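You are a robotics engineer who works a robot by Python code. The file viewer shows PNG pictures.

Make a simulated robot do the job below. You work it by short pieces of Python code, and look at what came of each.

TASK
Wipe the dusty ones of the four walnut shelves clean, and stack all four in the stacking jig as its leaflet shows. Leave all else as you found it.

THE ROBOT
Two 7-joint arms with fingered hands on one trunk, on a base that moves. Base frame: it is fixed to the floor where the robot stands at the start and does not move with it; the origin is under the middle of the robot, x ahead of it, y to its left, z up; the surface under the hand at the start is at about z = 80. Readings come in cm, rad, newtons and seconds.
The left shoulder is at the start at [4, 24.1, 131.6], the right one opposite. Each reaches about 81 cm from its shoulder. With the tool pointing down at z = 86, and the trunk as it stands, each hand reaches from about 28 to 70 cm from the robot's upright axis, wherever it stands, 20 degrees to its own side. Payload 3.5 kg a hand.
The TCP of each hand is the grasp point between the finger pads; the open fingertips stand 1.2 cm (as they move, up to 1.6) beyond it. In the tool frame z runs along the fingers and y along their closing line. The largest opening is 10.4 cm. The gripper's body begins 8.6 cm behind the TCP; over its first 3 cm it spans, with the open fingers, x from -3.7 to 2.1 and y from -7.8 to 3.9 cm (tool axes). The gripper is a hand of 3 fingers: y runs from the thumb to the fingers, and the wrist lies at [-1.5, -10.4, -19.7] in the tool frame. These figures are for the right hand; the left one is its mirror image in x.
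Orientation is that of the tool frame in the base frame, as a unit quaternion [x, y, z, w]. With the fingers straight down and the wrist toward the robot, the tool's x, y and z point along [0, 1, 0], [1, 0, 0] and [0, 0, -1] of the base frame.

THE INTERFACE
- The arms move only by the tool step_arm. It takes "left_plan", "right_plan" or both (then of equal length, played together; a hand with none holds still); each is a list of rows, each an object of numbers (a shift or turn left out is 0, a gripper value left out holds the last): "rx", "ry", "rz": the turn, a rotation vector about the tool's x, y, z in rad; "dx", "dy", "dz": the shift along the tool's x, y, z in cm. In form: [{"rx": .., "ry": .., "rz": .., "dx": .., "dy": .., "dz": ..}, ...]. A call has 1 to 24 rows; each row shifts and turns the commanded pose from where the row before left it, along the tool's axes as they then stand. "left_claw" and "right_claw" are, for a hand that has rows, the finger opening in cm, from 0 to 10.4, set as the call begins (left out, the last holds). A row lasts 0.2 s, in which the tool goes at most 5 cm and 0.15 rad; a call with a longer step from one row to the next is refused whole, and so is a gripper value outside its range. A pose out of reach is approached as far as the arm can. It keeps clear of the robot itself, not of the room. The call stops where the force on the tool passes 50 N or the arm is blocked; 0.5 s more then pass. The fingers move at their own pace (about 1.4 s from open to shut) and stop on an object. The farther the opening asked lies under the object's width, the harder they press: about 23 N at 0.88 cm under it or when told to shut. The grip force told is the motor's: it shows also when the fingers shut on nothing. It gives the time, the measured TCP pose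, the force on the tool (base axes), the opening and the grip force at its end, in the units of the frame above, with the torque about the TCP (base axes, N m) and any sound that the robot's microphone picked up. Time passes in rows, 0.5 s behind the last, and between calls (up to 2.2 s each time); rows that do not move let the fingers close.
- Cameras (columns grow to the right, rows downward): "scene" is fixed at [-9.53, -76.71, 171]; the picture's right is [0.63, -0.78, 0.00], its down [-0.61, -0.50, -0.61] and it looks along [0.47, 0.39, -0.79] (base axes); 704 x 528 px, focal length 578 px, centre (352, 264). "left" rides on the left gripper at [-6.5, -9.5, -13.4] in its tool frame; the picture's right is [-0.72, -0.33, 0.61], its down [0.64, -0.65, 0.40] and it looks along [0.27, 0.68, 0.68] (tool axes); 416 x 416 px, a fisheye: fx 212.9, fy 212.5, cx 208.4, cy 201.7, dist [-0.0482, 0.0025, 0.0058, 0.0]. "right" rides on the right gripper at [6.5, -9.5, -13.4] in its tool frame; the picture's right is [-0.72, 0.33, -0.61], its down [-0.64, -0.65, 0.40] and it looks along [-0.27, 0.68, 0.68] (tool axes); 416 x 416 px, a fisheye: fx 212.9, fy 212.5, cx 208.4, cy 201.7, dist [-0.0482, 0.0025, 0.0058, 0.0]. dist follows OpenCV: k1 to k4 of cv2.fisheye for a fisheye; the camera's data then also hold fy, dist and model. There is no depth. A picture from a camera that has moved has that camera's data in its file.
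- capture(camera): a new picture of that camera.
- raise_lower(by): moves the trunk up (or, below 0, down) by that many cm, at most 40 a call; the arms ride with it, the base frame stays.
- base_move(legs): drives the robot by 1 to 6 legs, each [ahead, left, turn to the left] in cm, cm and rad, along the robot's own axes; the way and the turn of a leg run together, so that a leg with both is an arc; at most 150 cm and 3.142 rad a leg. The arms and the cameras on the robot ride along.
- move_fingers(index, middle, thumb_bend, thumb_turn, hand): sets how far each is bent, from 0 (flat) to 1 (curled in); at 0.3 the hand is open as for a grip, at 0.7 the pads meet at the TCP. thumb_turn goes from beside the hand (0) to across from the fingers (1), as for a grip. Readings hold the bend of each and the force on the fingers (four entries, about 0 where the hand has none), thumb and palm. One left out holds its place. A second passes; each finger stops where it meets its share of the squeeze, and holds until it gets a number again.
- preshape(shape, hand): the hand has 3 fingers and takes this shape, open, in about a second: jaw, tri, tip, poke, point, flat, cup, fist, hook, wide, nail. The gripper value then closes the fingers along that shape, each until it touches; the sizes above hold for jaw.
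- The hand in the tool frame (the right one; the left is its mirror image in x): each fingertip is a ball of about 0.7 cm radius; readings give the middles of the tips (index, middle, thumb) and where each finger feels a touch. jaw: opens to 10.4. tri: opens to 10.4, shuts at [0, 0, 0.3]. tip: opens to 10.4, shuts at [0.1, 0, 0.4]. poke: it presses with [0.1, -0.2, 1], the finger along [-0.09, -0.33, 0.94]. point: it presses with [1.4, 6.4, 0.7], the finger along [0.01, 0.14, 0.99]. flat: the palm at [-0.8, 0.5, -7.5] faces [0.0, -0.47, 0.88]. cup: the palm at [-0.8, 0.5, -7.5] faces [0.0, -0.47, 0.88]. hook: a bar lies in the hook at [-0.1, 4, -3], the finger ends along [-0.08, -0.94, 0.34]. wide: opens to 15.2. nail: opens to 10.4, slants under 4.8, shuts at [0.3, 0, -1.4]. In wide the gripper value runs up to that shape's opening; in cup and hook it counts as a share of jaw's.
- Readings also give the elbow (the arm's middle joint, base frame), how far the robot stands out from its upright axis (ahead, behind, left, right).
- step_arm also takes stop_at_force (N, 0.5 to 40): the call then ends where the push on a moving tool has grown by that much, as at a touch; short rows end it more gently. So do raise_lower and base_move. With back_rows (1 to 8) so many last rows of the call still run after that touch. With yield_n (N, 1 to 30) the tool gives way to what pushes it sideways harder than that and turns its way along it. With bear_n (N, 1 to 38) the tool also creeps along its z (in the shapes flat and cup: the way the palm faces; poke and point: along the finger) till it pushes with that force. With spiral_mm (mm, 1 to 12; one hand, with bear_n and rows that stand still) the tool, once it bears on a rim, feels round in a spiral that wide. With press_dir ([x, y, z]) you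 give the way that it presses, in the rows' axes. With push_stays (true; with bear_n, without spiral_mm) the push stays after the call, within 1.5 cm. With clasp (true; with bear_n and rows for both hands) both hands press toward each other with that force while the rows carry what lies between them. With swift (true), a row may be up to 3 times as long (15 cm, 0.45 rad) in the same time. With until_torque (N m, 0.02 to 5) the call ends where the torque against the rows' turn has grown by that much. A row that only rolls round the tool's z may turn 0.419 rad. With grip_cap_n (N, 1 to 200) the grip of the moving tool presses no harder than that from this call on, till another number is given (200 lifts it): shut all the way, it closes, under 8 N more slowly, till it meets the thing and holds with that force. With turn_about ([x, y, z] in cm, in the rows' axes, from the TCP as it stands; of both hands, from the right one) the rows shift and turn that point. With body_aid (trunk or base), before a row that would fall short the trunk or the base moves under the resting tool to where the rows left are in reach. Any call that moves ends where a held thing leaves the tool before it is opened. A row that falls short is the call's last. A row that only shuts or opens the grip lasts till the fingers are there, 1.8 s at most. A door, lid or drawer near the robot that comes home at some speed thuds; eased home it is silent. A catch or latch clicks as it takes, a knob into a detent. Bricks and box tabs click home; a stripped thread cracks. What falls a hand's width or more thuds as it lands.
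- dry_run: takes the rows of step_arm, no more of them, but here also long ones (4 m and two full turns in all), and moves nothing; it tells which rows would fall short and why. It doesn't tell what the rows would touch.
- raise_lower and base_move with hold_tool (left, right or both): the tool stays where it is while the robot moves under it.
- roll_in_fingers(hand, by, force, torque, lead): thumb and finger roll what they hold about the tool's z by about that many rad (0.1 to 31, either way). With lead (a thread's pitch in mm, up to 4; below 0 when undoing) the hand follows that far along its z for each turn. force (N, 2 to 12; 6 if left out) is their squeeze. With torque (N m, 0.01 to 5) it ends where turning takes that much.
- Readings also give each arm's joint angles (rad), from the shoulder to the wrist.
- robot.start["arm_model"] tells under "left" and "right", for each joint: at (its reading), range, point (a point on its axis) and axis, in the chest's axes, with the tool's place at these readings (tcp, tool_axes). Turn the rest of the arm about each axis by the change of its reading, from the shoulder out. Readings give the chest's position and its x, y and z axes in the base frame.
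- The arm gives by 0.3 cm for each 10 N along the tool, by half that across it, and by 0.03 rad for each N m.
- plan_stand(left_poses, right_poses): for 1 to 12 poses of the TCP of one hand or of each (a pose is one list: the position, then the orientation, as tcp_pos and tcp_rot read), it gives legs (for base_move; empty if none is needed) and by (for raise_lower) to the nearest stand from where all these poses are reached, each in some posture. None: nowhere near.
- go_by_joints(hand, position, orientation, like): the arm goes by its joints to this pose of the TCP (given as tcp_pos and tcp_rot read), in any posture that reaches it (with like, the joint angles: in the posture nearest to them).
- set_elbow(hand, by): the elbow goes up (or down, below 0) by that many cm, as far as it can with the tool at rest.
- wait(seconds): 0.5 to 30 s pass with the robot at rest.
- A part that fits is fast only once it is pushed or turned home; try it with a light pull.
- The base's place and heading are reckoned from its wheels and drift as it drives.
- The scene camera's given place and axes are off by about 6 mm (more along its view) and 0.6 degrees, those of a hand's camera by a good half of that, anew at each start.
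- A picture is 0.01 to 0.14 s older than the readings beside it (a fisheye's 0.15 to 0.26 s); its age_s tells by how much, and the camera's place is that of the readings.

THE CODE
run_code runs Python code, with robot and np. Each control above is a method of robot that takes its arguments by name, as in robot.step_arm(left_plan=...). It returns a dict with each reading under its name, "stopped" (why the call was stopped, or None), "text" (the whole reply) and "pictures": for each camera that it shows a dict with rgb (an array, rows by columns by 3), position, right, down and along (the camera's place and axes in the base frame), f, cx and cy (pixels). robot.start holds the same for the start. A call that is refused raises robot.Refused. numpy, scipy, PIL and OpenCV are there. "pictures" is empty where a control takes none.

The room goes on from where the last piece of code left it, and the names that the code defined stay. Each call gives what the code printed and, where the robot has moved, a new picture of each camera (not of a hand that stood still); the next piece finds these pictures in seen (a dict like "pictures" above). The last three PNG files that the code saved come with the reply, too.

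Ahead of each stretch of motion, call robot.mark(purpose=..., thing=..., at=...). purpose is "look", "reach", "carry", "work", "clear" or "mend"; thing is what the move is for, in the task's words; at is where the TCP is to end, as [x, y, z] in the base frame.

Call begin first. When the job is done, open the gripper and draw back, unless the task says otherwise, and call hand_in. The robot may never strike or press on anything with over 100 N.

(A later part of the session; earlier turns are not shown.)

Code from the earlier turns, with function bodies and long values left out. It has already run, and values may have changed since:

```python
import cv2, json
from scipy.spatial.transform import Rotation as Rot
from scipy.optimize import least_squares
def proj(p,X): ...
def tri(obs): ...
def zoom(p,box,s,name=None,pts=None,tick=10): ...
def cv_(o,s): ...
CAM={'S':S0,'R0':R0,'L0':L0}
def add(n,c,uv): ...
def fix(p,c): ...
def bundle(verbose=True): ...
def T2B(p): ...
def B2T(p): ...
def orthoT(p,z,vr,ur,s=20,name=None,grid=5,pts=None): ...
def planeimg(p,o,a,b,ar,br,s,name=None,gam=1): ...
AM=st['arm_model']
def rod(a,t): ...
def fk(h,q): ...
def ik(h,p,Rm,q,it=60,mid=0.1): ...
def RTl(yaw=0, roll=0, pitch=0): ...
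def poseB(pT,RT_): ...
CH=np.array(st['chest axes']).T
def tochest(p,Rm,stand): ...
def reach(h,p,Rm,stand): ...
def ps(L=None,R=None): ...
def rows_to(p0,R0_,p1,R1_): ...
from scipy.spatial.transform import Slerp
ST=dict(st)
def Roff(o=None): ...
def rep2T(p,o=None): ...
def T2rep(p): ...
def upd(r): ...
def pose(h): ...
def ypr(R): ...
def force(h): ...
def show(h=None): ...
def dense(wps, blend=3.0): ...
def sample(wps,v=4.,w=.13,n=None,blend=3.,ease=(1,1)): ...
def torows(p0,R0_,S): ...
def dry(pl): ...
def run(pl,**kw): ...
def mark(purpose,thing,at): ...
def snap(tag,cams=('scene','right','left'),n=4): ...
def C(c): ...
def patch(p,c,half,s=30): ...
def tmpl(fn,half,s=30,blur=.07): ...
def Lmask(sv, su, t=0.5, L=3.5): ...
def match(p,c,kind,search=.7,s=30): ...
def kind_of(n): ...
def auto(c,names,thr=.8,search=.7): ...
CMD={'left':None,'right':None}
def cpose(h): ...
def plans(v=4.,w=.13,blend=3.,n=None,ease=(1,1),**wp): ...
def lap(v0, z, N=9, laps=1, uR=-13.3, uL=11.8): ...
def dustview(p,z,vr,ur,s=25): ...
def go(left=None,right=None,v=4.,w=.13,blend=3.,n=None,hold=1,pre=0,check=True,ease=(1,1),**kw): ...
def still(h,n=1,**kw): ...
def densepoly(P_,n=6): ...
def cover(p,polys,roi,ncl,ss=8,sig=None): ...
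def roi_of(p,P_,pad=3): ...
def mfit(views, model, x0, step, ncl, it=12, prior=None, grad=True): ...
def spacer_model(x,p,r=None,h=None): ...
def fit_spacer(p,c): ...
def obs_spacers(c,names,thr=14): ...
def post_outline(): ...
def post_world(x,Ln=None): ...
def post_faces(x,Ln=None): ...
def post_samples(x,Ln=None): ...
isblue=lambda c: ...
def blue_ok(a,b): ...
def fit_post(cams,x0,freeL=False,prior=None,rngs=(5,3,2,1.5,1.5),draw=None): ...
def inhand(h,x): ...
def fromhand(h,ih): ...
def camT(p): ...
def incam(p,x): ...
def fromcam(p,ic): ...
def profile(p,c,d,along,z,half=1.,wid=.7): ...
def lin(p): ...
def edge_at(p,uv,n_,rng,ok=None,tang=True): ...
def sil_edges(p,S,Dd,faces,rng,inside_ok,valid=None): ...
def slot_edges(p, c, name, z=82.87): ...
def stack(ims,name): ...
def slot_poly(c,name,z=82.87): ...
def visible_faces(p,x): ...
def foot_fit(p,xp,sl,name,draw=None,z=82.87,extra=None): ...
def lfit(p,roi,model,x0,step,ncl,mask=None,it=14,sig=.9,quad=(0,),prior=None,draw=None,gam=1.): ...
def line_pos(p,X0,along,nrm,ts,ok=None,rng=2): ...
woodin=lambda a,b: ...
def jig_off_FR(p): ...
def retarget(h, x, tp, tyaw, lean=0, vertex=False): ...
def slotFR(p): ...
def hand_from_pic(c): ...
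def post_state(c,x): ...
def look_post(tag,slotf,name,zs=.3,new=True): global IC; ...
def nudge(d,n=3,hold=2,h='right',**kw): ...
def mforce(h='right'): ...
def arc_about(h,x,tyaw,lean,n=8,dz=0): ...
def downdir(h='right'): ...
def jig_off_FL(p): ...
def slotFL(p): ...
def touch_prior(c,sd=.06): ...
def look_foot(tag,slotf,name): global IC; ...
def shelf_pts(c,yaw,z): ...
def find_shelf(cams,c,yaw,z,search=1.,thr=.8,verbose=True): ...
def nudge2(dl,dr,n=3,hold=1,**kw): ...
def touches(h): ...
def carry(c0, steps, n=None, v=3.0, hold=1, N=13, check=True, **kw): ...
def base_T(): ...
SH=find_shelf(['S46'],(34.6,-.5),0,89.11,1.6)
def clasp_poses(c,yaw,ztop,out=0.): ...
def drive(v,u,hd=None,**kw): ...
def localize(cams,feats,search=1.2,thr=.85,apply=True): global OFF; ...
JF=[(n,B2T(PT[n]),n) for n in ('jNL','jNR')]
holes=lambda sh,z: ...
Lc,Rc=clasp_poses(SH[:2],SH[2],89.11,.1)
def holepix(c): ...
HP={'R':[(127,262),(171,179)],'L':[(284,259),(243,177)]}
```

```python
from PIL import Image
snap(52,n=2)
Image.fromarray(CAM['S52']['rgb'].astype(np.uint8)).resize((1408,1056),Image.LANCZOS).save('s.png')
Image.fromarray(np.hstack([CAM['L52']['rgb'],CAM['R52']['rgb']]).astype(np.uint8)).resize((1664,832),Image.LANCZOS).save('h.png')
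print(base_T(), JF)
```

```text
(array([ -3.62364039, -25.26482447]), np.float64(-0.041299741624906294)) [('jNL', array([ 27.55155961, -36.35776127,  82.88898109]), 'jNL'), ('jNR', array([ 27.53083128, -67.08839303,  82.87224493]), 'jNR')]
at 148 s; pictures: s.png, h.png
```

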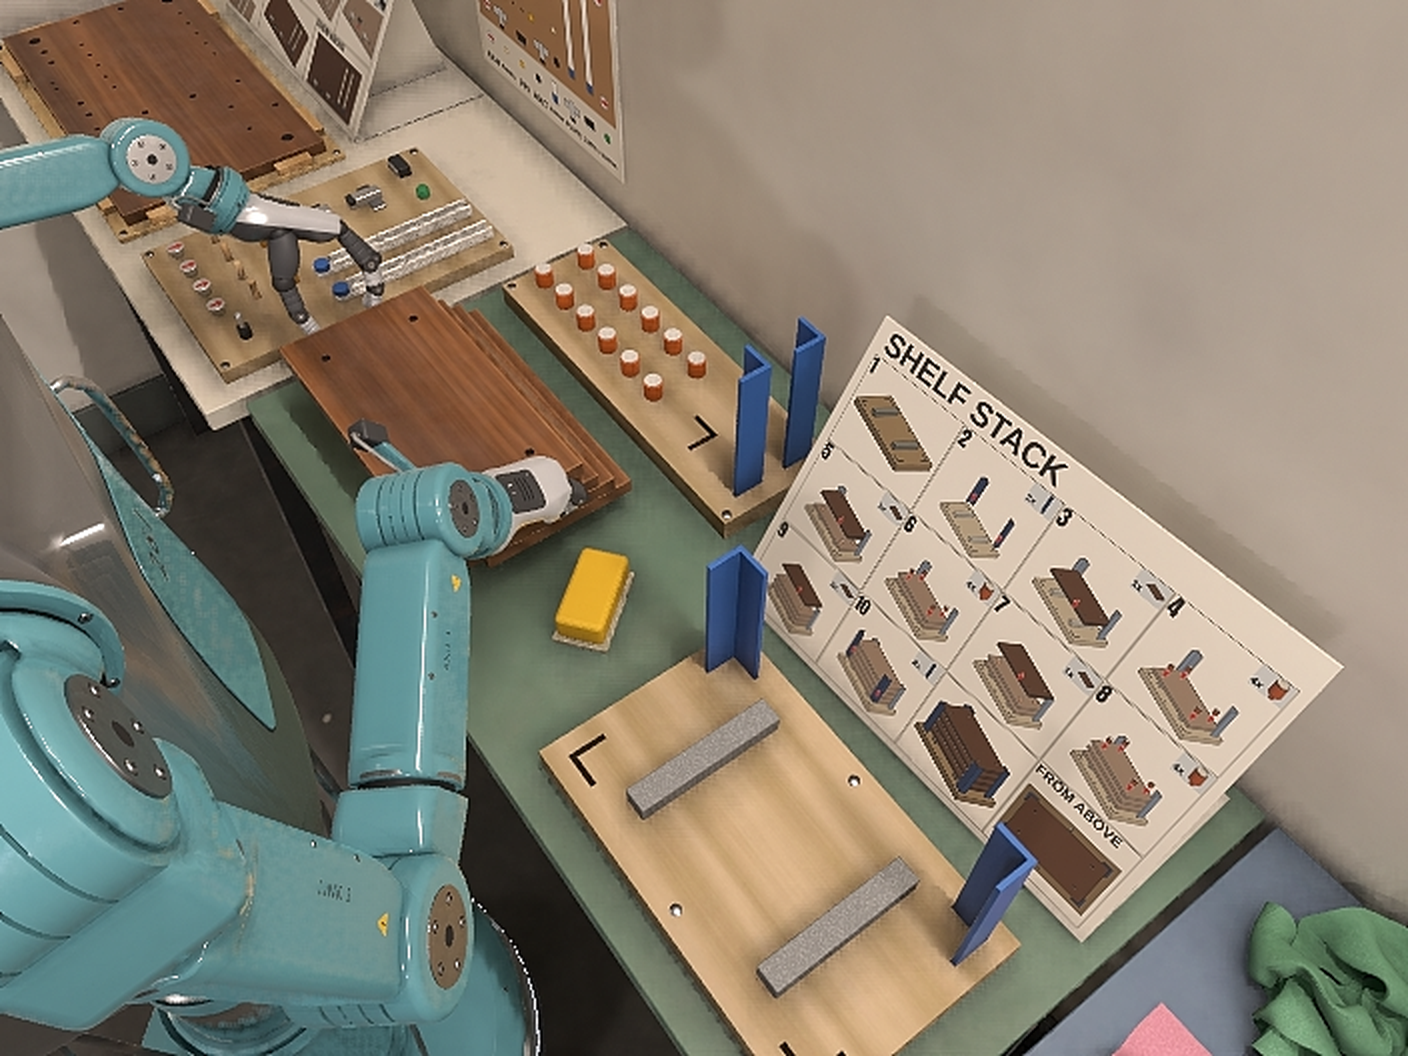

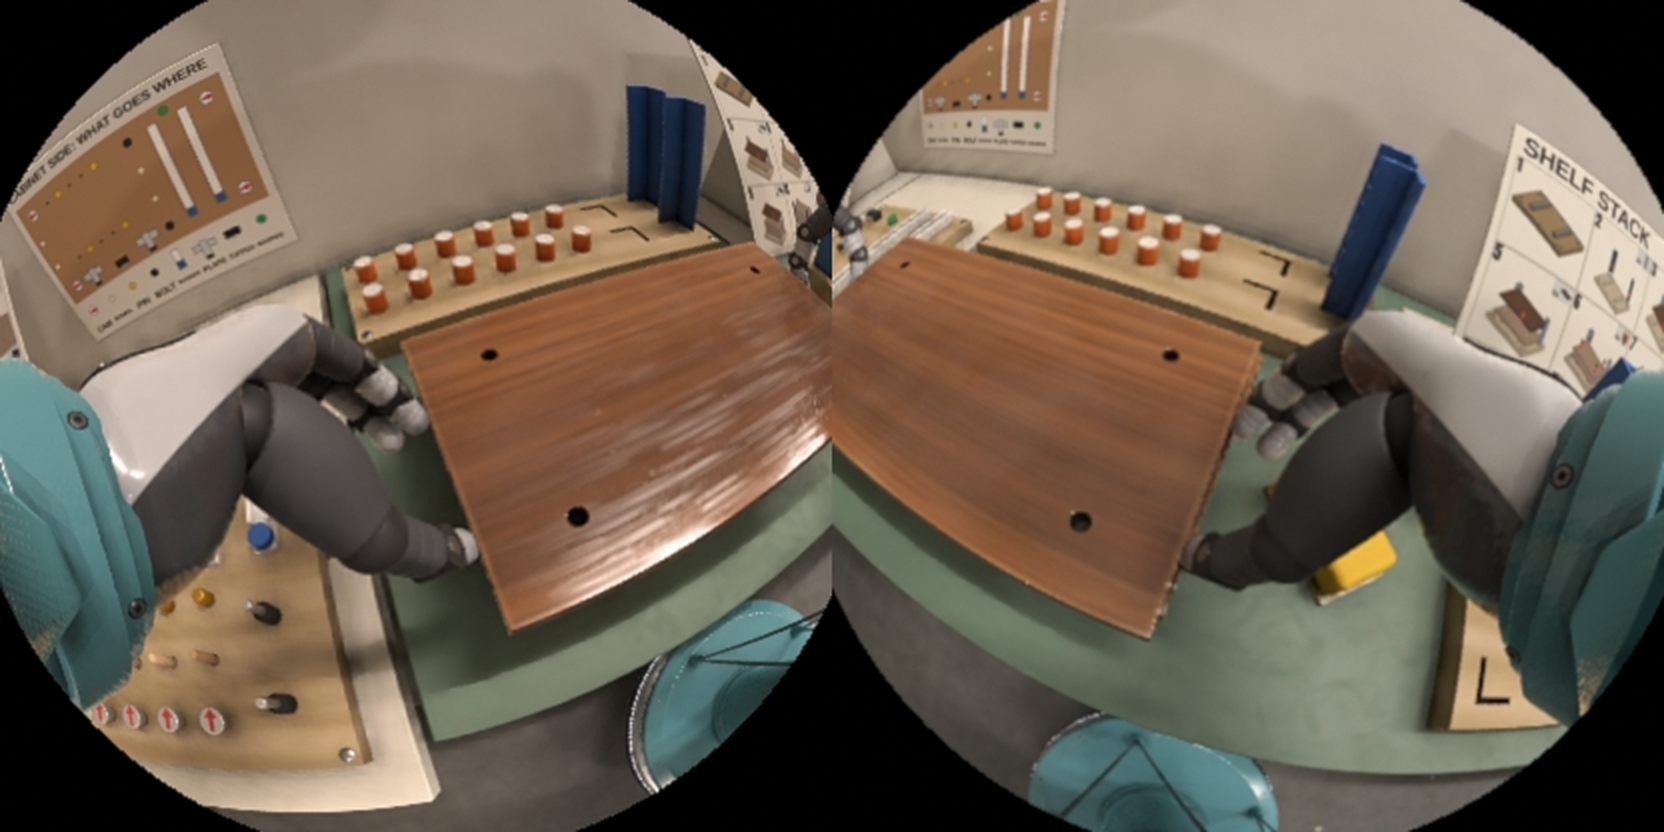

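```python
c0=np.array([34.5,-.6,89.85])
Rf=Rot.from_euler('xz',[-.9,-.6],degrees=True).as_matrix()
mark('carry','shelf 1',[31.3,-67.9,88.2])
r=carry(c0,[(np.array([-3,-3,1.3]),Rf,2.5),(np.array([-3.8,-33,1.2]),Rf,5),(np.array([-3.,-51.13,-1.6]),Rf)],n=22,hold=2,N=25)
show(); snap(53,n=2)
Image.fromarray(CAM['S53']['rgb'].astype(np.uint8)).resize((1408,1056),Image.LANCZOS).save('s.png')
Image.fromarray(np.hstack([CAM['L53']['rgb'],CAM['R53']['rgb']]).astype(np.uint8)).resize((1664,832),Image.LANCZOS).save('h.png')
```

```text
STOPPED stopped in row 19 (right hand): the arm was blocked; the commanded pose is now the measured one
left [ 30.48 -28.64  90.16] ypr [  6.  -28.3  -3.3] F [-0.3 -0.7  0.4] Tq [-0.04, 0.04, 0.01] open 5.42 grip 0.0 ff [0.0, 0.0, 0.0, 0.0, 0.0, 0.0]
    q [-0.14, -0.061, -0.592, 1.995, -0.176, -1.115, 0.787] elbow [ -3.6  -4.3 102.2]
right [ 30.33 -55.51  89.1 ] ypr [-6.4 27.  -3.8] F [ 0.5 -0.1  0. ] Tq [0.0, -0.01, 0.0] open 5.38 grip 0.0 ff [0.0, 0.1, 0.1, 0.1, 0.0, 0.1]
    q [-0.223, 1.251, -0.464, 2.0, 0.639, -0.368, 1.1] elbow [ -0.5 -77.7 120.6]
    stopped: stopped in row 19 (right hand): the arm was blocked; the commanded pose is now the measured one t 152.3 []
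at 152 s; hardest press of base, trunk or arm so far: 56 N; pictures: scene, right, left, s.png, h.png
```

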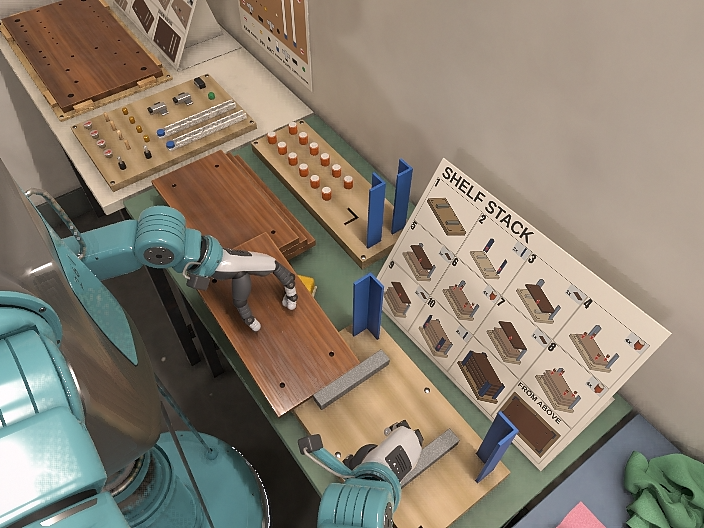

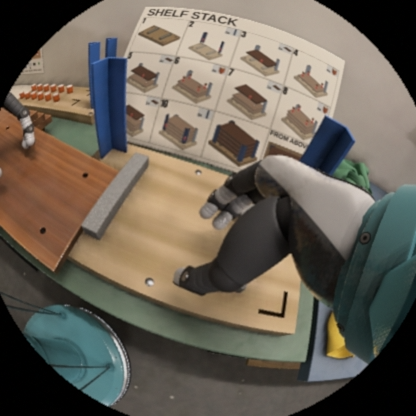

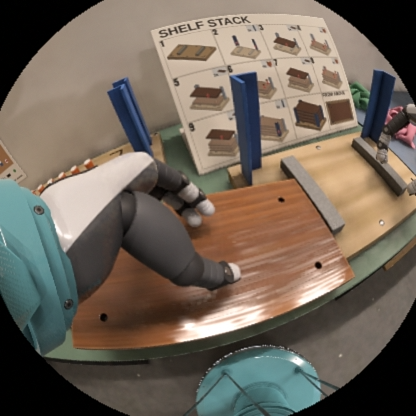

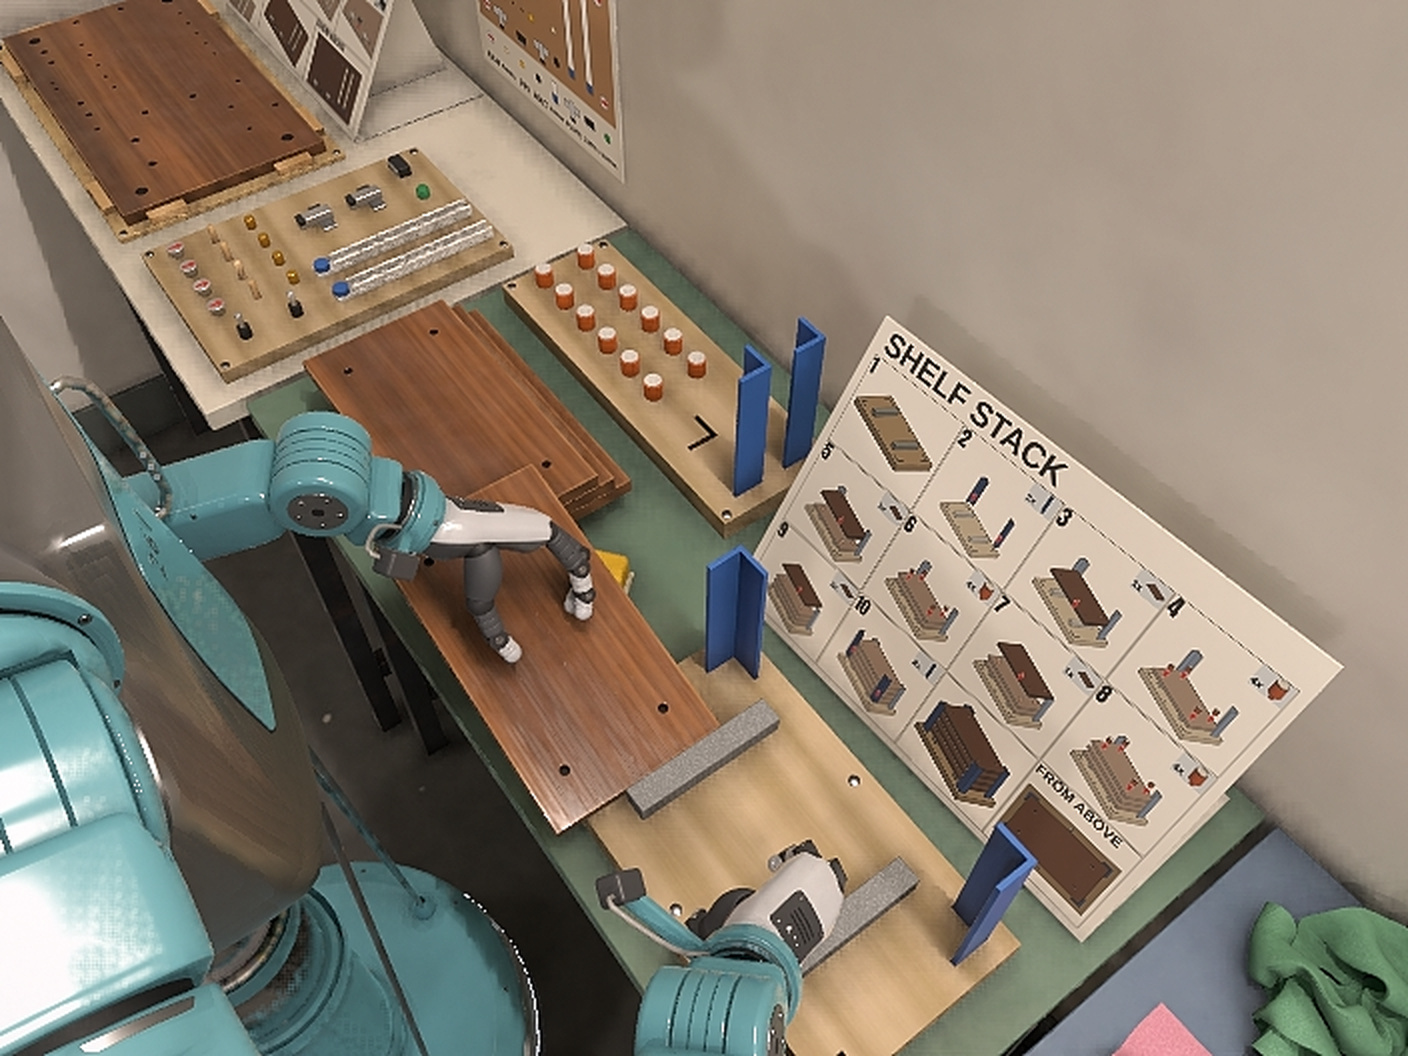

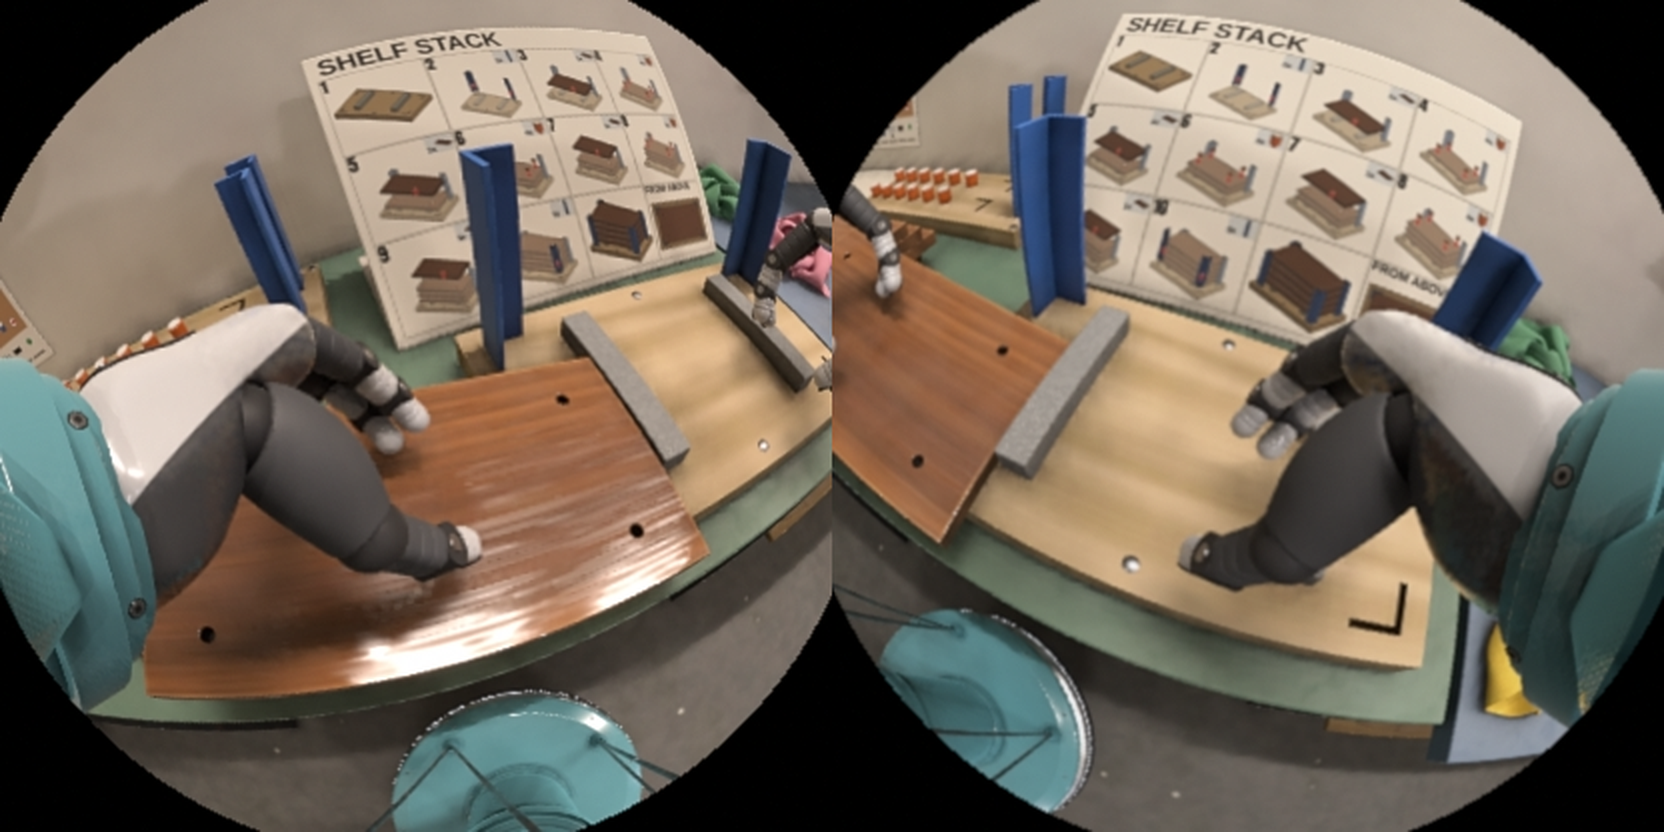

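```python
snap(53,n=8)
print(AM['left']['lo'],AM['left']['hi']); print(AM['right']['lo'],AM['right']['hi'])
def toolview(cam,h,x=0.,s=40,yr=(-13,9),zr=(-16,3)):
    st=cam['state']; p=np.array(st[h+'_tcp_pos']); R=Rot.from_quat(st[h+'_tcp_rot']).as_matrix()
    ys=yr[0]+np.arange(int((yr[1]-yr[0])*s))/s; zs=zr[0]+np.arange(int((zr[1]-zr[0])*s))/s
    Y,Z=np.meshgrid(ys,zs); X=np.stack([np.full_like(Y,x),Y,Z],-1)@R.T+p
    Xb=T2B(rep2T(X.reshape(-1,3))).reshape(X.shape)
    uv=proj(cam,Xb).astype(np.float32); o=cv2.remap(cam['rgb'],uv[...,0],uv[...,1],cv2.INTER_CUBIC)
    for y in range(yr[0],yr[1]):
        for z in range(zr[0],zr[1]):
            if y%2==0 and z%2==0: cv2.drawMarker(o,(int((y-yr[0])*s),int((z-zr[0])*s)),(0,255,255) if y or z else (255,0,0),cv2.MARKER_CROSS,6,1)
    for y in range(yr[0]+1,yr[1],2): cv2.putText(o,str(y),(int((y-yr[0])*s)-8,12),0,.45,(0,255,255),1)
    for z in range(zr[0],zr[1],2): cv2.putText(o,str(z),(2,int((z-zr[0])*s)+4),0,.45,(0,255,255),1)
    return o
cs=C('S53'); cs['state']=CAM['S53']['state']
cl=C('L53'); cl['state']=CAM['L53']['state']
a=toolview(cs,'left',-.6); b=toolview(cl,'left',-.6)
Image.fromarray(np.hstack([a,b])).save('a.png')
zoom(cl,(130,150,260,310),7,'b.png')
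zoom(cs,(150,200,420,440),4,'c.png')
```

```text
[-1.15192 -0.40143 -2.56563  0.03491 -2.86234 -2.00713 -3.00197] [2.96706 2.56563 2.56563 2.51327 2.86234 2.00713 3.00197]
[-1.15192 -0.40143 -2.56563  0.03491 -2.86234 -2.00713 -3.00197] [2.96706 2.56563 2.56563 2.51327 2.86234 2.00713 3.00197]
at 152 s; hardest press of base, trunk or arm so far: 56 N; pictures: a.png, b.png, c.png
```

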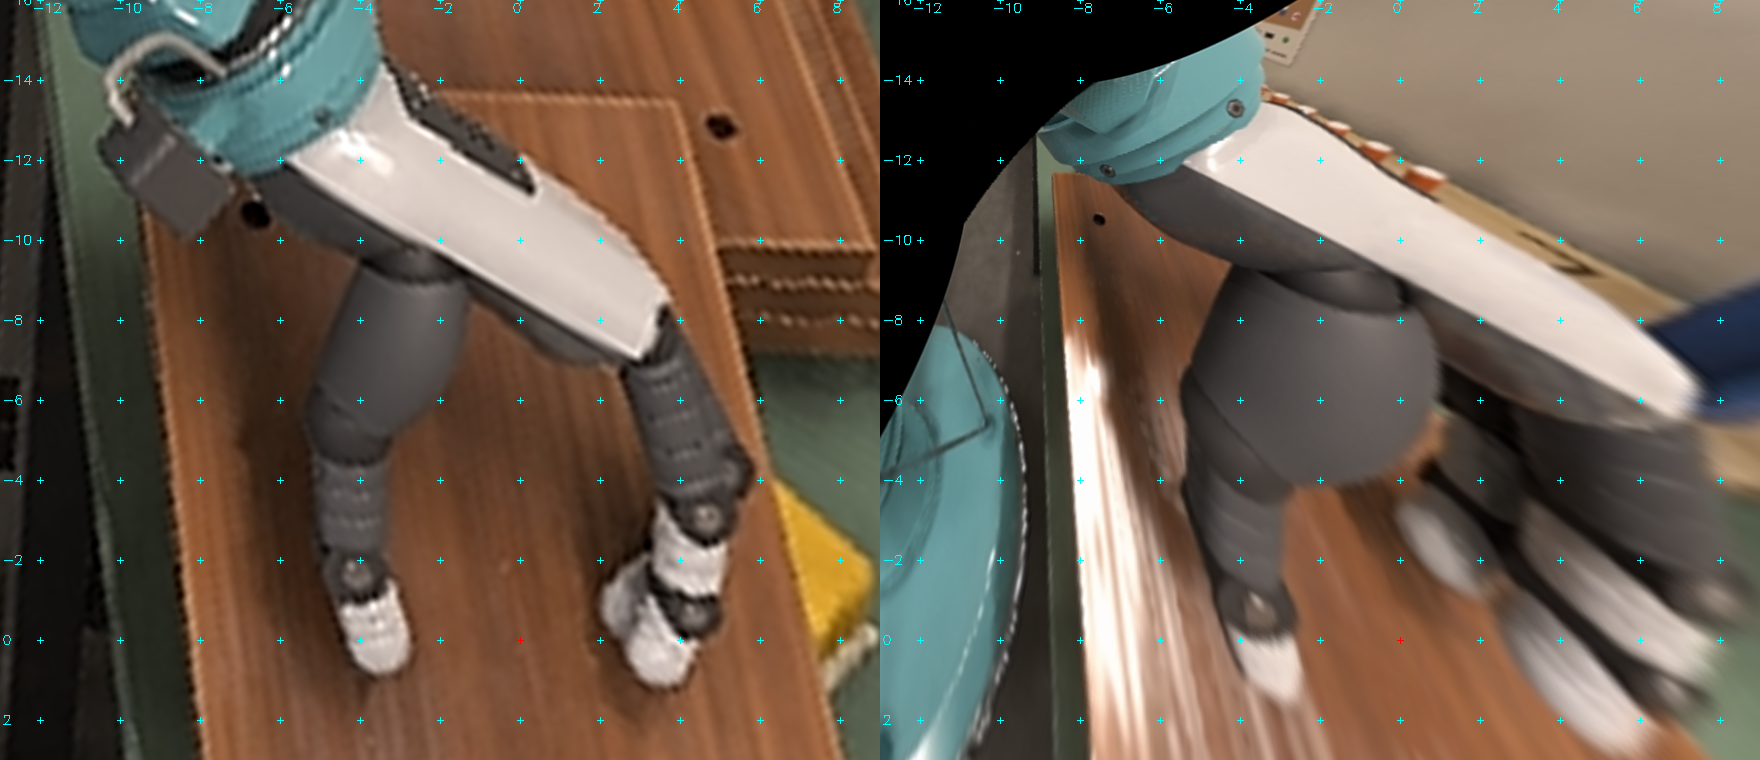

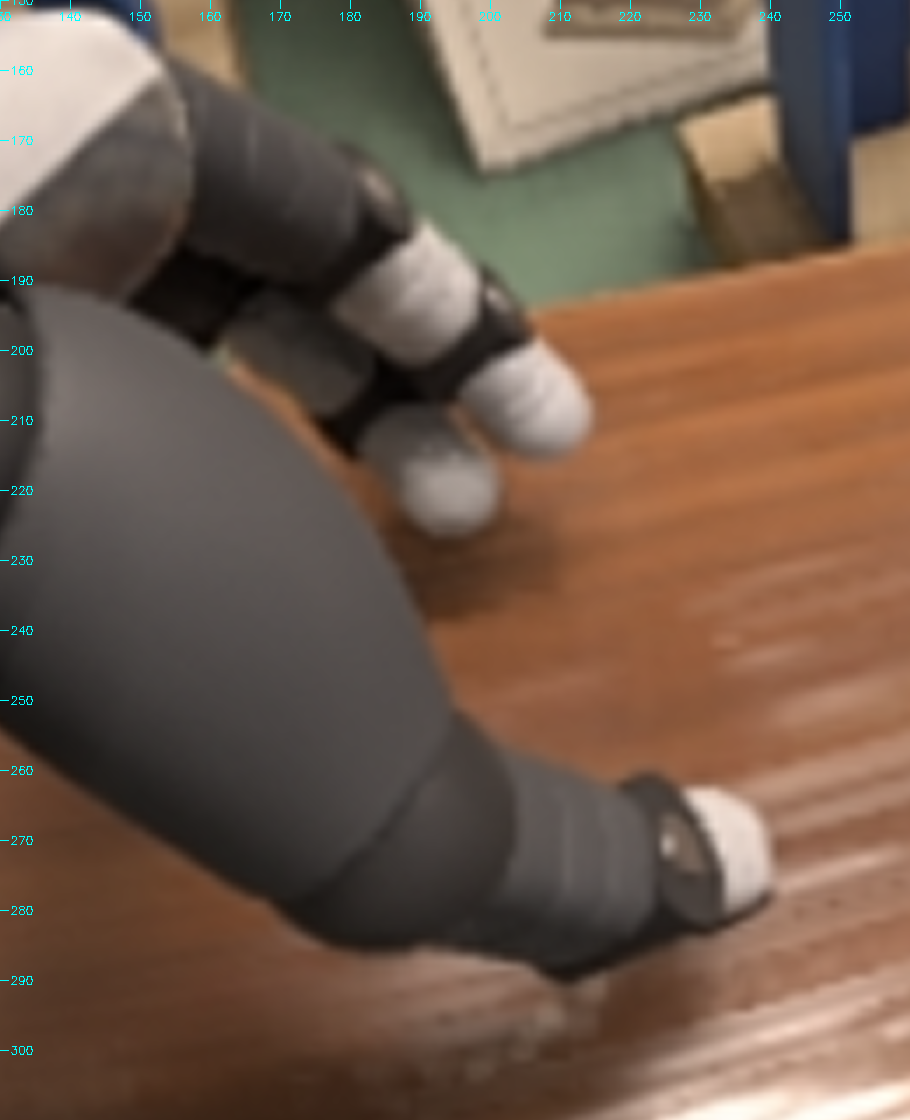

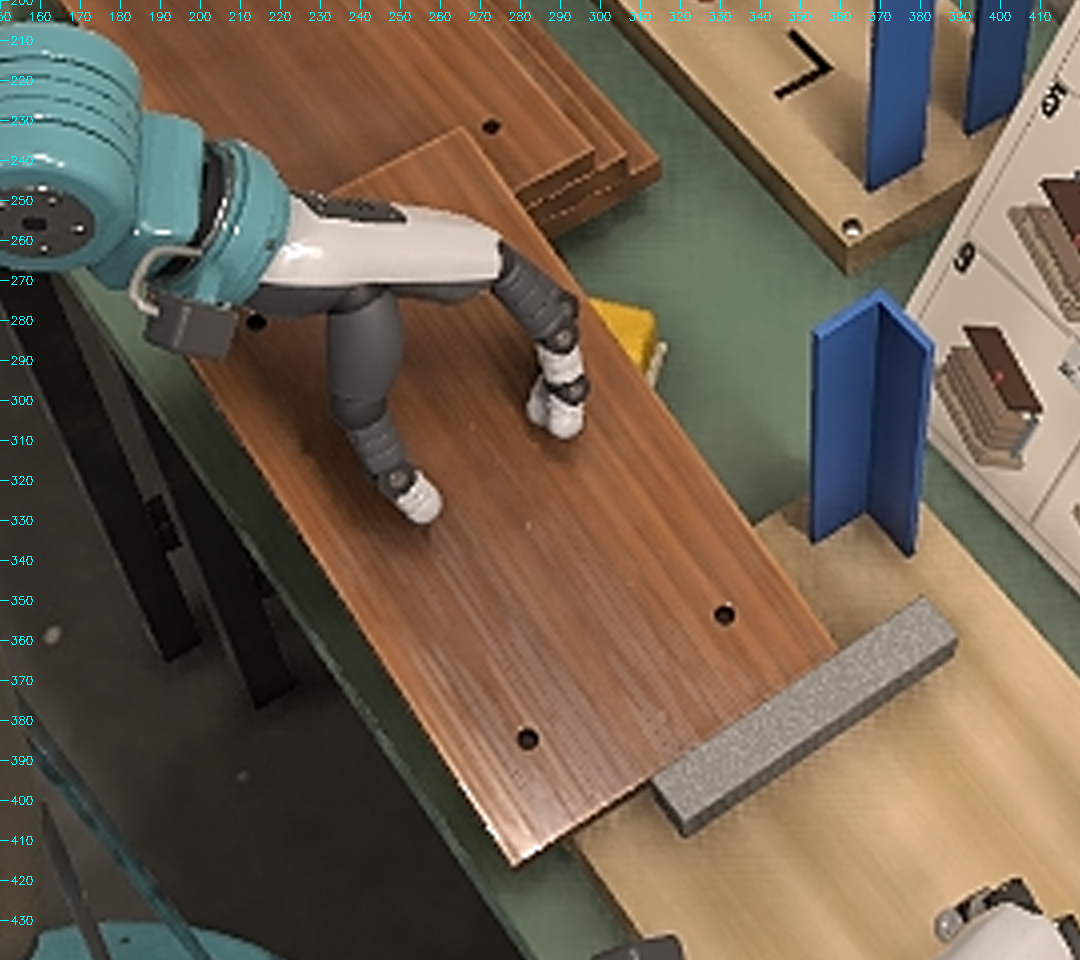

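```python
cs,cl,cr=C('S53'),C('L53'),C('R53')
def blob(p,uv,r=5):
    im=p['rgb'][...,0].astype(float); x,y=int(round(uv[0])),int(round(uv[1])); x0=max(0,x-r); a=im[y-r:y+r+1,x0:x+r+1]
    bg=np.percentile(a,70); w=np.clip(bg*.8-a,0,None); Y,X=np.mgrid[y-r:y+r+1,x0:x+r+1]
    return np.array([(w*X).sum(),(w*Y).sum()])/w.sum()
obs=[(cl,'NL',(103.5,317)),(cl,'FR',(281,199.5)),(cl,'NR',(318,265)),(cr,'FR',(85,175)),(cr,'NR',(43,230)),(cs,'NL',(214,280.5)),(cs,'FR',(331,353.5)),(cs,'NR',(282,384.5))]
obs=[(p,n,blob(p,uv)) for p,n,uv in obs]
HL={n:X for n,X in shelf_pts([0,0],0,0).items()}
def fit6(obs,x0):
    f=lambda y:np.concatenate([proj(p,T2B(y[:3]+Rot.from_euler('xyz',y[3:],degrees=True).apply(HL[n])))-uv for p,n,uv in obs])
    so=least_squares(f,x0); print(so.x.round(2),so.fun.round(1)); return so.x
y=fit6(obs,[30.5,-27,87,10,0,0]); Rs=Rot.from_euler('xyz',y[3:],degrees=True)
for n,X in dict(NL=(-8,15,0),FL=(8,15,0),NR=(-8,-15,0),FR=(8,-15,0)).items(): print(n,(y[:3]+Rs.apply(X)).round(2),(y[:3]+Rs.apply(np.array(X)-[0,0,1.6])).round(2))
y2=fit6([o for o in obs if o[0] is not cs],y)
print(find_shelf(['S53'],[36,-.85],0,87.5))
orthoT(cs,87.5,(18,52),(-45,20),s=20,name='a.png')
Image.fromarray(dustview(cs,87.5,(26,46),(-18,16))).save('b.png') if 0 else None
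```

```text
[ 30.96 -27.44  87.     9.61   0.27  -0.93] [-1.1  0.8 -0.1  0.3 -0.   0.8  0.1 -0.7 -0.7 -0.7  1.3  0.9  1.2  0.9
  0.7  0.7]
NL [ 23.21 -12.52  89.54] [ 23.21 -12.26  87.96]
FL [ 39.21 -12.78  89.46] [ 39.2  -12.52  87.89]
NR [ 22.71 -42.1   84.53] [ 22.7  -41.83  82.95]
FR [ 38.7  -42.36  84.46] [ 38.7  -42.09  82.88]
[ 31.01 -27.5   86.91   9.53   0.27  -1.02] [-0.1  0.2  0.2  0.3  0.1  0.5  0.8 -0.3 -0.  -0.5]
   S53 FL [40.86 10.21] 0.96
   S53 NL [31.25 10.19] 0.89
   S53 FR [ 40.8  -11.76] 0.97
   S53 NR [ 31.96 -11.28] 0.43
shelf [36.03 -0.79 -0.09] res 0.03
[36.02893186 -0.78772861 -0.09446312]
at 152 s; hardest press of base, trunk or arm so far: 56 N; pictures: a.png
```

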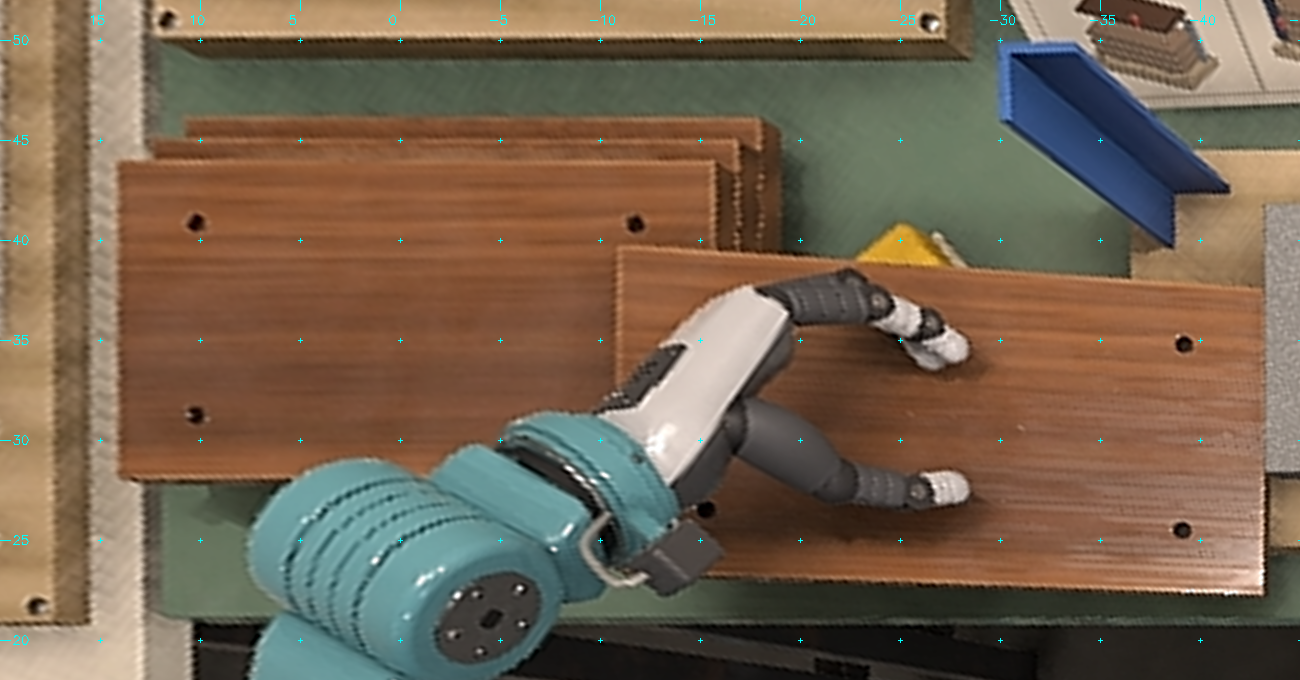

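```python
AL=40.
def endR(h,al=AL,gam=0.):
    s=1 if h=='left' else -1
    return RTl(s*(90+gam),0,-(90-al))
print(endR('right').round(2),endR('left').round(2))
def scan(h,p,R,stand):
    pc,Rc=tochest(p,R,stand); out=[]
    for q2 in (0.1,.3,.6,.9,1.3):
      for q3 in (-.8,0,.6):
        for q5 in (-1.,0,1.):
            q,e,mg,P_=ik(h,pc,Rc,[0,q2,q3,1.5,q5,-.9,0],mid=0.02)
            if e<.005:
                v,u,hd,dz=stand; el=(CH@P_[3])+[1.9,0,131.6+dz]
                out.append((round(el[1]),el.round(0),q.round(2),round(mg,2)))
    d={}
    for o in out: d.setdefault(o[0]//4,o)
    for k in sorted(d): print('   ',*d[k][1:])
for stand in [(-10,0,0,0),(-15,0,0,0),(-15,0,0,-8)]:
    print(stand)
    for v in (26,36,39.6):
        print(' v',v); scan('left',[v,13,86.5],endR('left'),stand)
```

```text
[[ 1.    0.   -0.  ]
 [ 0.   -0.64  0.77]
 [ 0.   -0.77 -0.64]] [[-1.    0.   -0.  ]
 [ 0.    0.64 -0.77]
 [ 0.   -0.77 -0.64]]
(-10, 0, 0, 0)
 v 26
    [  7.  16. 102.] [ 0.08 -0.28  0.15  1.87 -0.06 -1.88  1.41] 0.12
    [  7.  20. 102.] [ 0.07 -0.14  0.03  1.87  0.09 -1.88  1.57] 0.13
    [  7.  25. 101.] [ 0.08  0.05 -0.13  1.87  0.29 -1.84  1.78] 0.17
    [  8.  28. 102.] [ 0.1   0.16 -0.22  1.87  0.4  -1.8   1.9 ] 0.21
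    [  9.  33. 103.] [ 0.15  0.32 -0.37  1.87  0.55 -1.72  2.06] 0.29
    [ 11.  36. 104.] [ 0.21  0.45 -0.51  1.87  0.66 -1.63  2.19] 0.38
    [ 17.  43. 111.] [ 0.56  0.74 -1.05  1.87 -2.21  1.32 -0.65] 0.65
 v 36
    [ 17.  15. 106.] [ 0.44 -0.33  0.33  1.44 -0.2  -1.77  1.34] 0.07
    [ 17.  19. 105.] [ 0.41 -0.2   0.15  1.44 -0.01 -1.79  1.49] 0.21
    [ 17.  20. 104.] [ 0.4  -0.15  0.09  1.44  0.05 -1.78  1.54] 0.22
    [ 17.  25. 104.] [ 0.41  0.06 -0.16  1.44  0.34 -1.74  1.76] 0.27
    [ 17.  28. 105.] [ 0.43  0.14 -0.26  1.44  0.45 -1.71  1.85] 0.3
    [ 32.  34. 129.] [ 1.62  0.39 -2.5   1.44 -1.13  0.48 -0.84] 0.07
    [ 30.  37. 125.] [ 1.45  0.54 -2.16  1.44 -1.46  0.7  -0.73] 0.4
 v 39.6
    [ 21.  15. 108.] [ 0.59 -0.34  0.44  1.24 -0.28 -1.69  1.31] 0.06
    [ 20.  18. 107.] [ 0.55 -0.22  0.24  1.24 -0.08 -1.72  1.45] 0.18
    [ 20.  20. 106.] [ 0.53 -0.13  0.1   1.24  0.06 -1.72  1.55] 0.27
    [ 20.  25. 106.] [ 0.54  0.05 -0.17  1.24  0.35 -1.68  1.74] 0.33
    [ 21.  29. 107.] [ 0.59  0.22 -0.44  1.24  0.61 -1.59  1.91] 0.42
    [ 33.  33. 128.] [ 1.57  0.35 -2.45  1.24 -0.96  0.57 -1.04] 0.12
    [ 30.  36. 122.] [ 1.33  0.51 -1.94  1.24 -1.47  0.85 -0.88] 0.62
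(-15, 0, 0, 0)
 v 26
    [ 12.  15. 104.] [ 0.26 -0.31  0.23  1.67 -0.13 -1.84  1.37] 0.09
    [ 12.  16. 104.] [ 0.25 -0.3   0.22  1.67 -0.12 -1.84  1.38] 0.1
    [ 12.  20. 103.] [ 0.23 -0.14  0.05  1.67  0.09 -1.85  1.57] 0.16
    [ 12.  25. 102.] [ 0.24  0.05 -0.14  1.67  0.31 -1.81  1.78] 0.2
    [ 13.  28. 103.] [ 0.26  0.15 -0.24  1.67  0.43 -1.77  1.88] 0.24
    [ 14.  32. 104.] [ 0.3   0.29 -0.39  1.67  0.58 -1.69  2.02] 0.32
    [ 16.  36. 106.] [ 0.41  0.46 -0.62  1.67  0.76 -1.56  2.18] 0.45
    [ 20.  41. 112.] [ 0.67  0.66 -1.06  1.67 -2.14  1.31 -0.75] 0.7
 v 36
    [ 22.  15. 109.] [ 0.65 -0.34  0.48  1.16 -0.31 -1.65  1.31] 0.06
    [ 22.  18. 108.] [ 0.6  -0.22  0.27  1.16 -0.1  -1.68  1.44] 0.18
    [ 22.  20. 107.] [ 0.59 -0.16  0.16  1.16  0.01 -1.68  1.52] 0.24
    [ 22.  25. 107.] [ 0.59  0.05 -0.18  1.16  0.36 -1.64  1.73] 0.36
    [ 23.  29. 108.] [ 0.64  0.2  -0.44  1.16  0.61 -1.56  1.89] 0.44
    [ 33.  32. 127.] [ 1.55  0.33 -2.43  1.16 -0.91  0.62 -1.1 ] 0.14
    [ 30.  36. 121.] [ 1.26  0.49 -1.82  1.16 -1.51  0.92 -0.94] 0.75
 v 39.6
    [ 27.  15. 114.] [ 0.89 -0.37  0.84  0.88 -0.59 -1.48  1.23] 0.03
    [ 26.  16. 112.] [ 0.83 -0.31  0.63  0.88 -0.41 -1.53  1.31] 0.09
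    [ 25.  20. 111.] [ 0.76 -0.18  0.28  0.88 -0.09 -1.57  1.47] 0.23
    [ 25.  24. 110.] [ 0.75  0.03 -0.19  0.88  0.37 -1.54  1.69] 0.43
    [ 33.  30. 124.] [ 1.45  0.27 -2.32  0.88 -0.85  0.77 -1.25] 0.25
    [ 30.  32. 119.] [ 1.2   0.37 -1.65  0.88 -1.52  1.03 -1.12] 0.77
(-15, 0, 0, -8)
 v 26
    [15. 30. 96.] [ 0.35  0.22 -0.28  1.86  0.56 -1.99  2.05] 0.02
    [16. 33. 97.] [ 0.39  0.33 -0.38  1.86  0.68 -1.91  2.15] 0.09
    [17. 36. 99.] [ 0.46  0.45 -0.52  1.86  0.81 -1.82  2.27] 0.19
    [ 21.  42. 106.] [ 0.76  0.72 -0.99  1.86 -2.04  1.49 -0.65] 0.52
 v 36
    [ 23.  15. 102.] [ 0.68 -0.36  0.4   1.38 -0.3  -1.91  1.34] 0.04
    [ 23.  18. 100.] [ 0.64 -0.23  0.21  1.38 -0.09 -1.94  1.49] 0.07
    [ 22.  20. 100.] [ 0.63 -0.13  0.08  1.38  0.09 -1.94  1.61] 0.07
    [ 23.  25. 100.] [ 0.64  0.06 -0.17  1.38  0.39 -1.89  1.82] 0.12
    [ 23.  28. 100.] [ 0.65  0.14 -0.28  1.38  0.52 -1.85  1.9 ] 0.16
    [ 32.  34. 126.] [ 1.78  0.39 -2.46  1.37 -0.9   0.67 -1.01] 0.1
    [ 27.  38. 109.] [ 1.02  0.55 -1.13  1.37 -1.91  1.41 -0.88] 0.6
 v 39.6
    [ 26.  15. 105.] [ 0.84 -0.36  0.54  1.14 -0.4  -1.8   1.31] 0.04
    [ 26.  18. 103.] [ 0.78 -0.22  0.28  1.14 -0.13 -1.84  1.47] 0.17
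    [ 26.  20. 103.] [ 0.77 -0.17  0.18  1.14 -0.01 -1.84  1.54] 0.16
    [ 26.  25. 103.] [ 0.77  0.05 -0.18  1.14  0.4  -1.8   1.78] 0.21
    [ 26.  29. 104.] [ 0.82  0.2  -0.45  1.14  0.68 -1.71  1.93] 0.3
    [ 33.  32. 124.] [ 1.71  0.33 -2.41  1.14 -0.81  0.78 -1.15] 0.16
at 152 s; hardest press of base, trunk or arm so far: 56 N; pictures: none, as the robot has not moved
```

```python
def pinch_pose(h,c,Rs,vi,depth=1.1,al=40.,gam=0.,out=0.,up=0.):
    # c: top centre of shelf, Rs: its rotation matrix; vi: v of the index tip in the shelf frame
    s=1 if h=='left' else -1; R=endR(h,al,gam)
    tip_t=np.array([-s*.6,1.5/np.cos(np.radians(al))-.04,.4]); tip_s=np.array([vi,s*(15-depth+out),-2.3+up])
    return np.array(c)+Rs@(tip_s-R@tip_t),Rs@R
def tips(h):
    p,R=pose(h); return np.array(ST[h+'_fingertips'])@R.T+p
def elbows():
    b,hd=base_T(); o=[]
    for h in ('left','right'):
        e=rep2T(ST[h+'_elbow']); d=Rot.from_euler('z',-hd,degrees=True).apply(e-np.r_[b,0]); o.append(d.round(0))
    print('elbows rel. base',o,[l for l in ST['text'].split('\n') if 'leant' in l or 'hardest' in l])
F1c=np.array([30.98,-27.46,86.97]); F1R=Rot.from_euler('xyz',[9.6,.25,-.95],degrees=True).as_matrix()
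PL=pinch_pose('left',F1c,F1R,26.1-31.2,1.2,40,-18); PR=pinch_pose('right',F1c,F1R,24.27-30.72,1.1,44,5)
print(PL[0].round(2),PR[0].round(2))
dB=np.array([-16,-27.5,0])-np.r_[base_T()[0],0]
hl=np.array([PL[0][0],-9.5,95.])-dB; hr=np.array([PR[0][0],-45,90.])-dB
print(hl,hr)
CMD['left']=CMD['right']=None
Wl=[(np.array([33,-21,94.5]),Rot.from_matrix(pose('left')[1]).as_matrix(),4),(hl,PL[1])]
sl=Slerp([0,1],Rot.from_matrix([pose('left')[1],PL[1]])); Wl[0]=(Wl[0][0],sl(.3).as_matrix(),4)
Wr=[(hr,PR[1])]
pl,SS=plans(4,.13,3,None,(1,1),left=Wl,right=Wr); print(len(pl['left_plan']),dry(pl))
```

```text
[ 25.25 -14.35  88.62] [ 23.81 -39.79  84.34]
[37.62316755 -7.26482447 95.        ] [ 36.19038578 -42.76482447  90.        ]
15 every row is in reach
left fingertips at the last pose, as now bent (base frame): [[36.1, -14.9, 92.5], [34.7, -13.9, 92.7], [33.1, -19.0, 97.2]]
right fingertips at the last pose, as now bent (base frame): [[24.0, -52.2, 86.8], [22.4, -51.6, 86.9], [24.9, -48.4, 92.6]]
at 152 s; hardest press of base, trunk or arm so far: 56 N; pictures: scene
```

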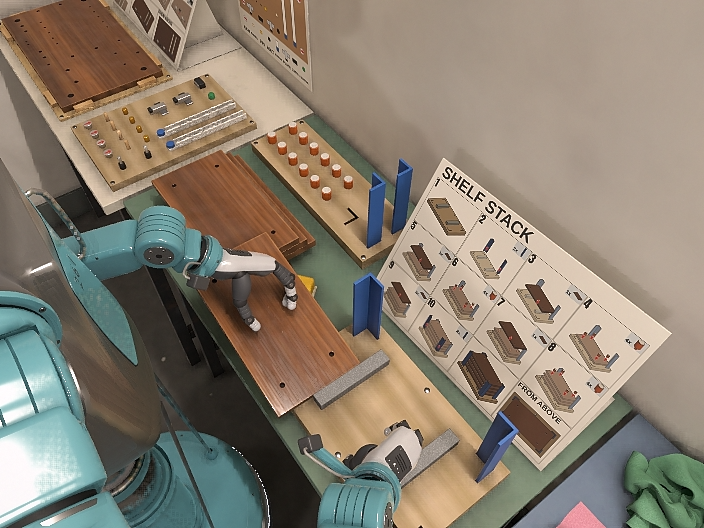

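```python
def pics(tag,n=2,big=True):
    snap(tag,n=n)
    Image.fromarray(CAM['S%s'%tag]['rgb'].astype(np.uint8)).resize((1408,1056),Image.LANCZOS).save('s.png')
    Image.fromarray(np.hstack([CAM['L%s'%tag]['rgb'],CAM['R%s'%tag]['rgb']]).astype(np.uint8)).resize((1664,832),Image.LANCZOS).save('h.png')
mark('mend','shelf 1',hl)
r=go(left=Wl,right=Wr,v=4,w=.13,hold=0,left_claw=4.2,right_claw=4.2)
show(); elbows(); snap(54,n=2)
```

```text
left [37.69 -7.24 95.15] ypr [ 71.3   3.6 -41. ] F [-0.3  0.1  0.6] Tq [-0.03, 0.01, -0.01] open 4.04 grip 0.0 ff [0.0, 0.0, 0.1, 0.1, 0.0, 0.0]
    q [0.546, 0.415, -0.478, 1.733, 0.709, -2.009, 1.829] elbow [ 15.8  10.  108.4]
right [ 36.18 -42.92  89.82] ypr [-95.8  -0.8 -55.6] F [-0.1 -0.5  0.1] Tq [0.04, 0.0, -0.01] open 4.26 grip 0.1 ff [0.0, 0.0, 0.0, 0.0, 0.0, 0.0]
    q [0.286, 0.586, -0.44, 1.796, 0.909, -1.557, 2.192] elbow [  8.5 -64.7 107.5]
    stopped: None t 155.8 []
elbows rel. base [array([ 19.,  35., 108.]), array([ 12., -39., 108.])] ['the left upper arm leant on something, up to 42 N', 'hardest press of base, trunk or arm so far: 56 N']
at 156 s; hardest press of base, trunk or arm so far: 56 N; pictures: scene, right, left
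```

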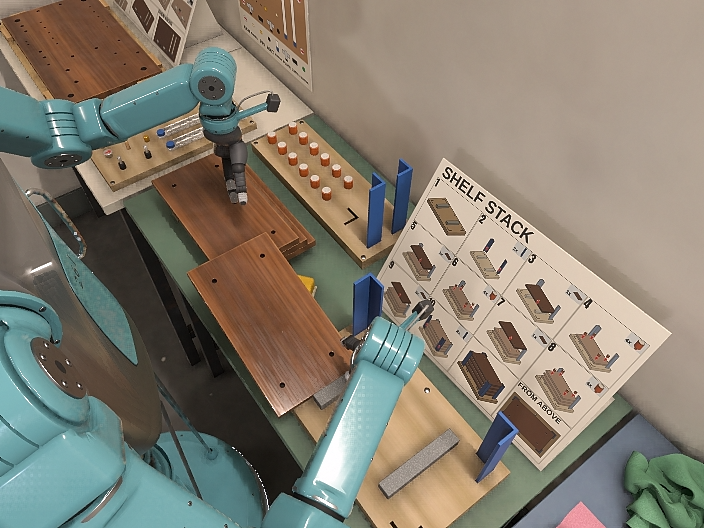

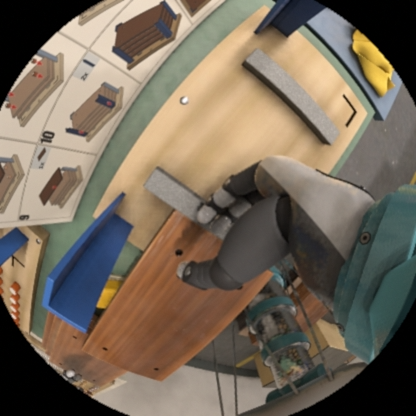

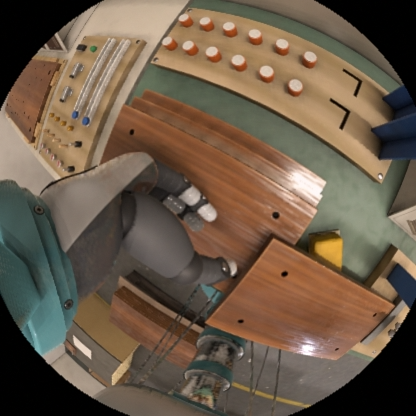

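```python
snap(54,n=6)
cl,cr=C('L54'),C('R54')
a=zoom(cl,(40,250,380,416),4.5,tick=20); b=zoom(cr,(100,220,400,416),4.5,tick=20)
Image.fromarray(a).save('a.png'); Image.fromarray(b).save('b.png')
o1=orthoT(cl,0,(-120,60),(-140,100),s=3.3,grid=20); o2=orthoT(cr,0,(-120,60),(-140,100),s=3.3,grid=20)
Image.fromarray(np.hstack([o1,o2])).save('c.png'); print(ST['stands out'])
```

```text
[51.3, 24.0, 42.3, 47.2]
at 156 s; hardest press of base, trunk or arm so far: 56 N; pictures: a.png, b.png, c.png
```

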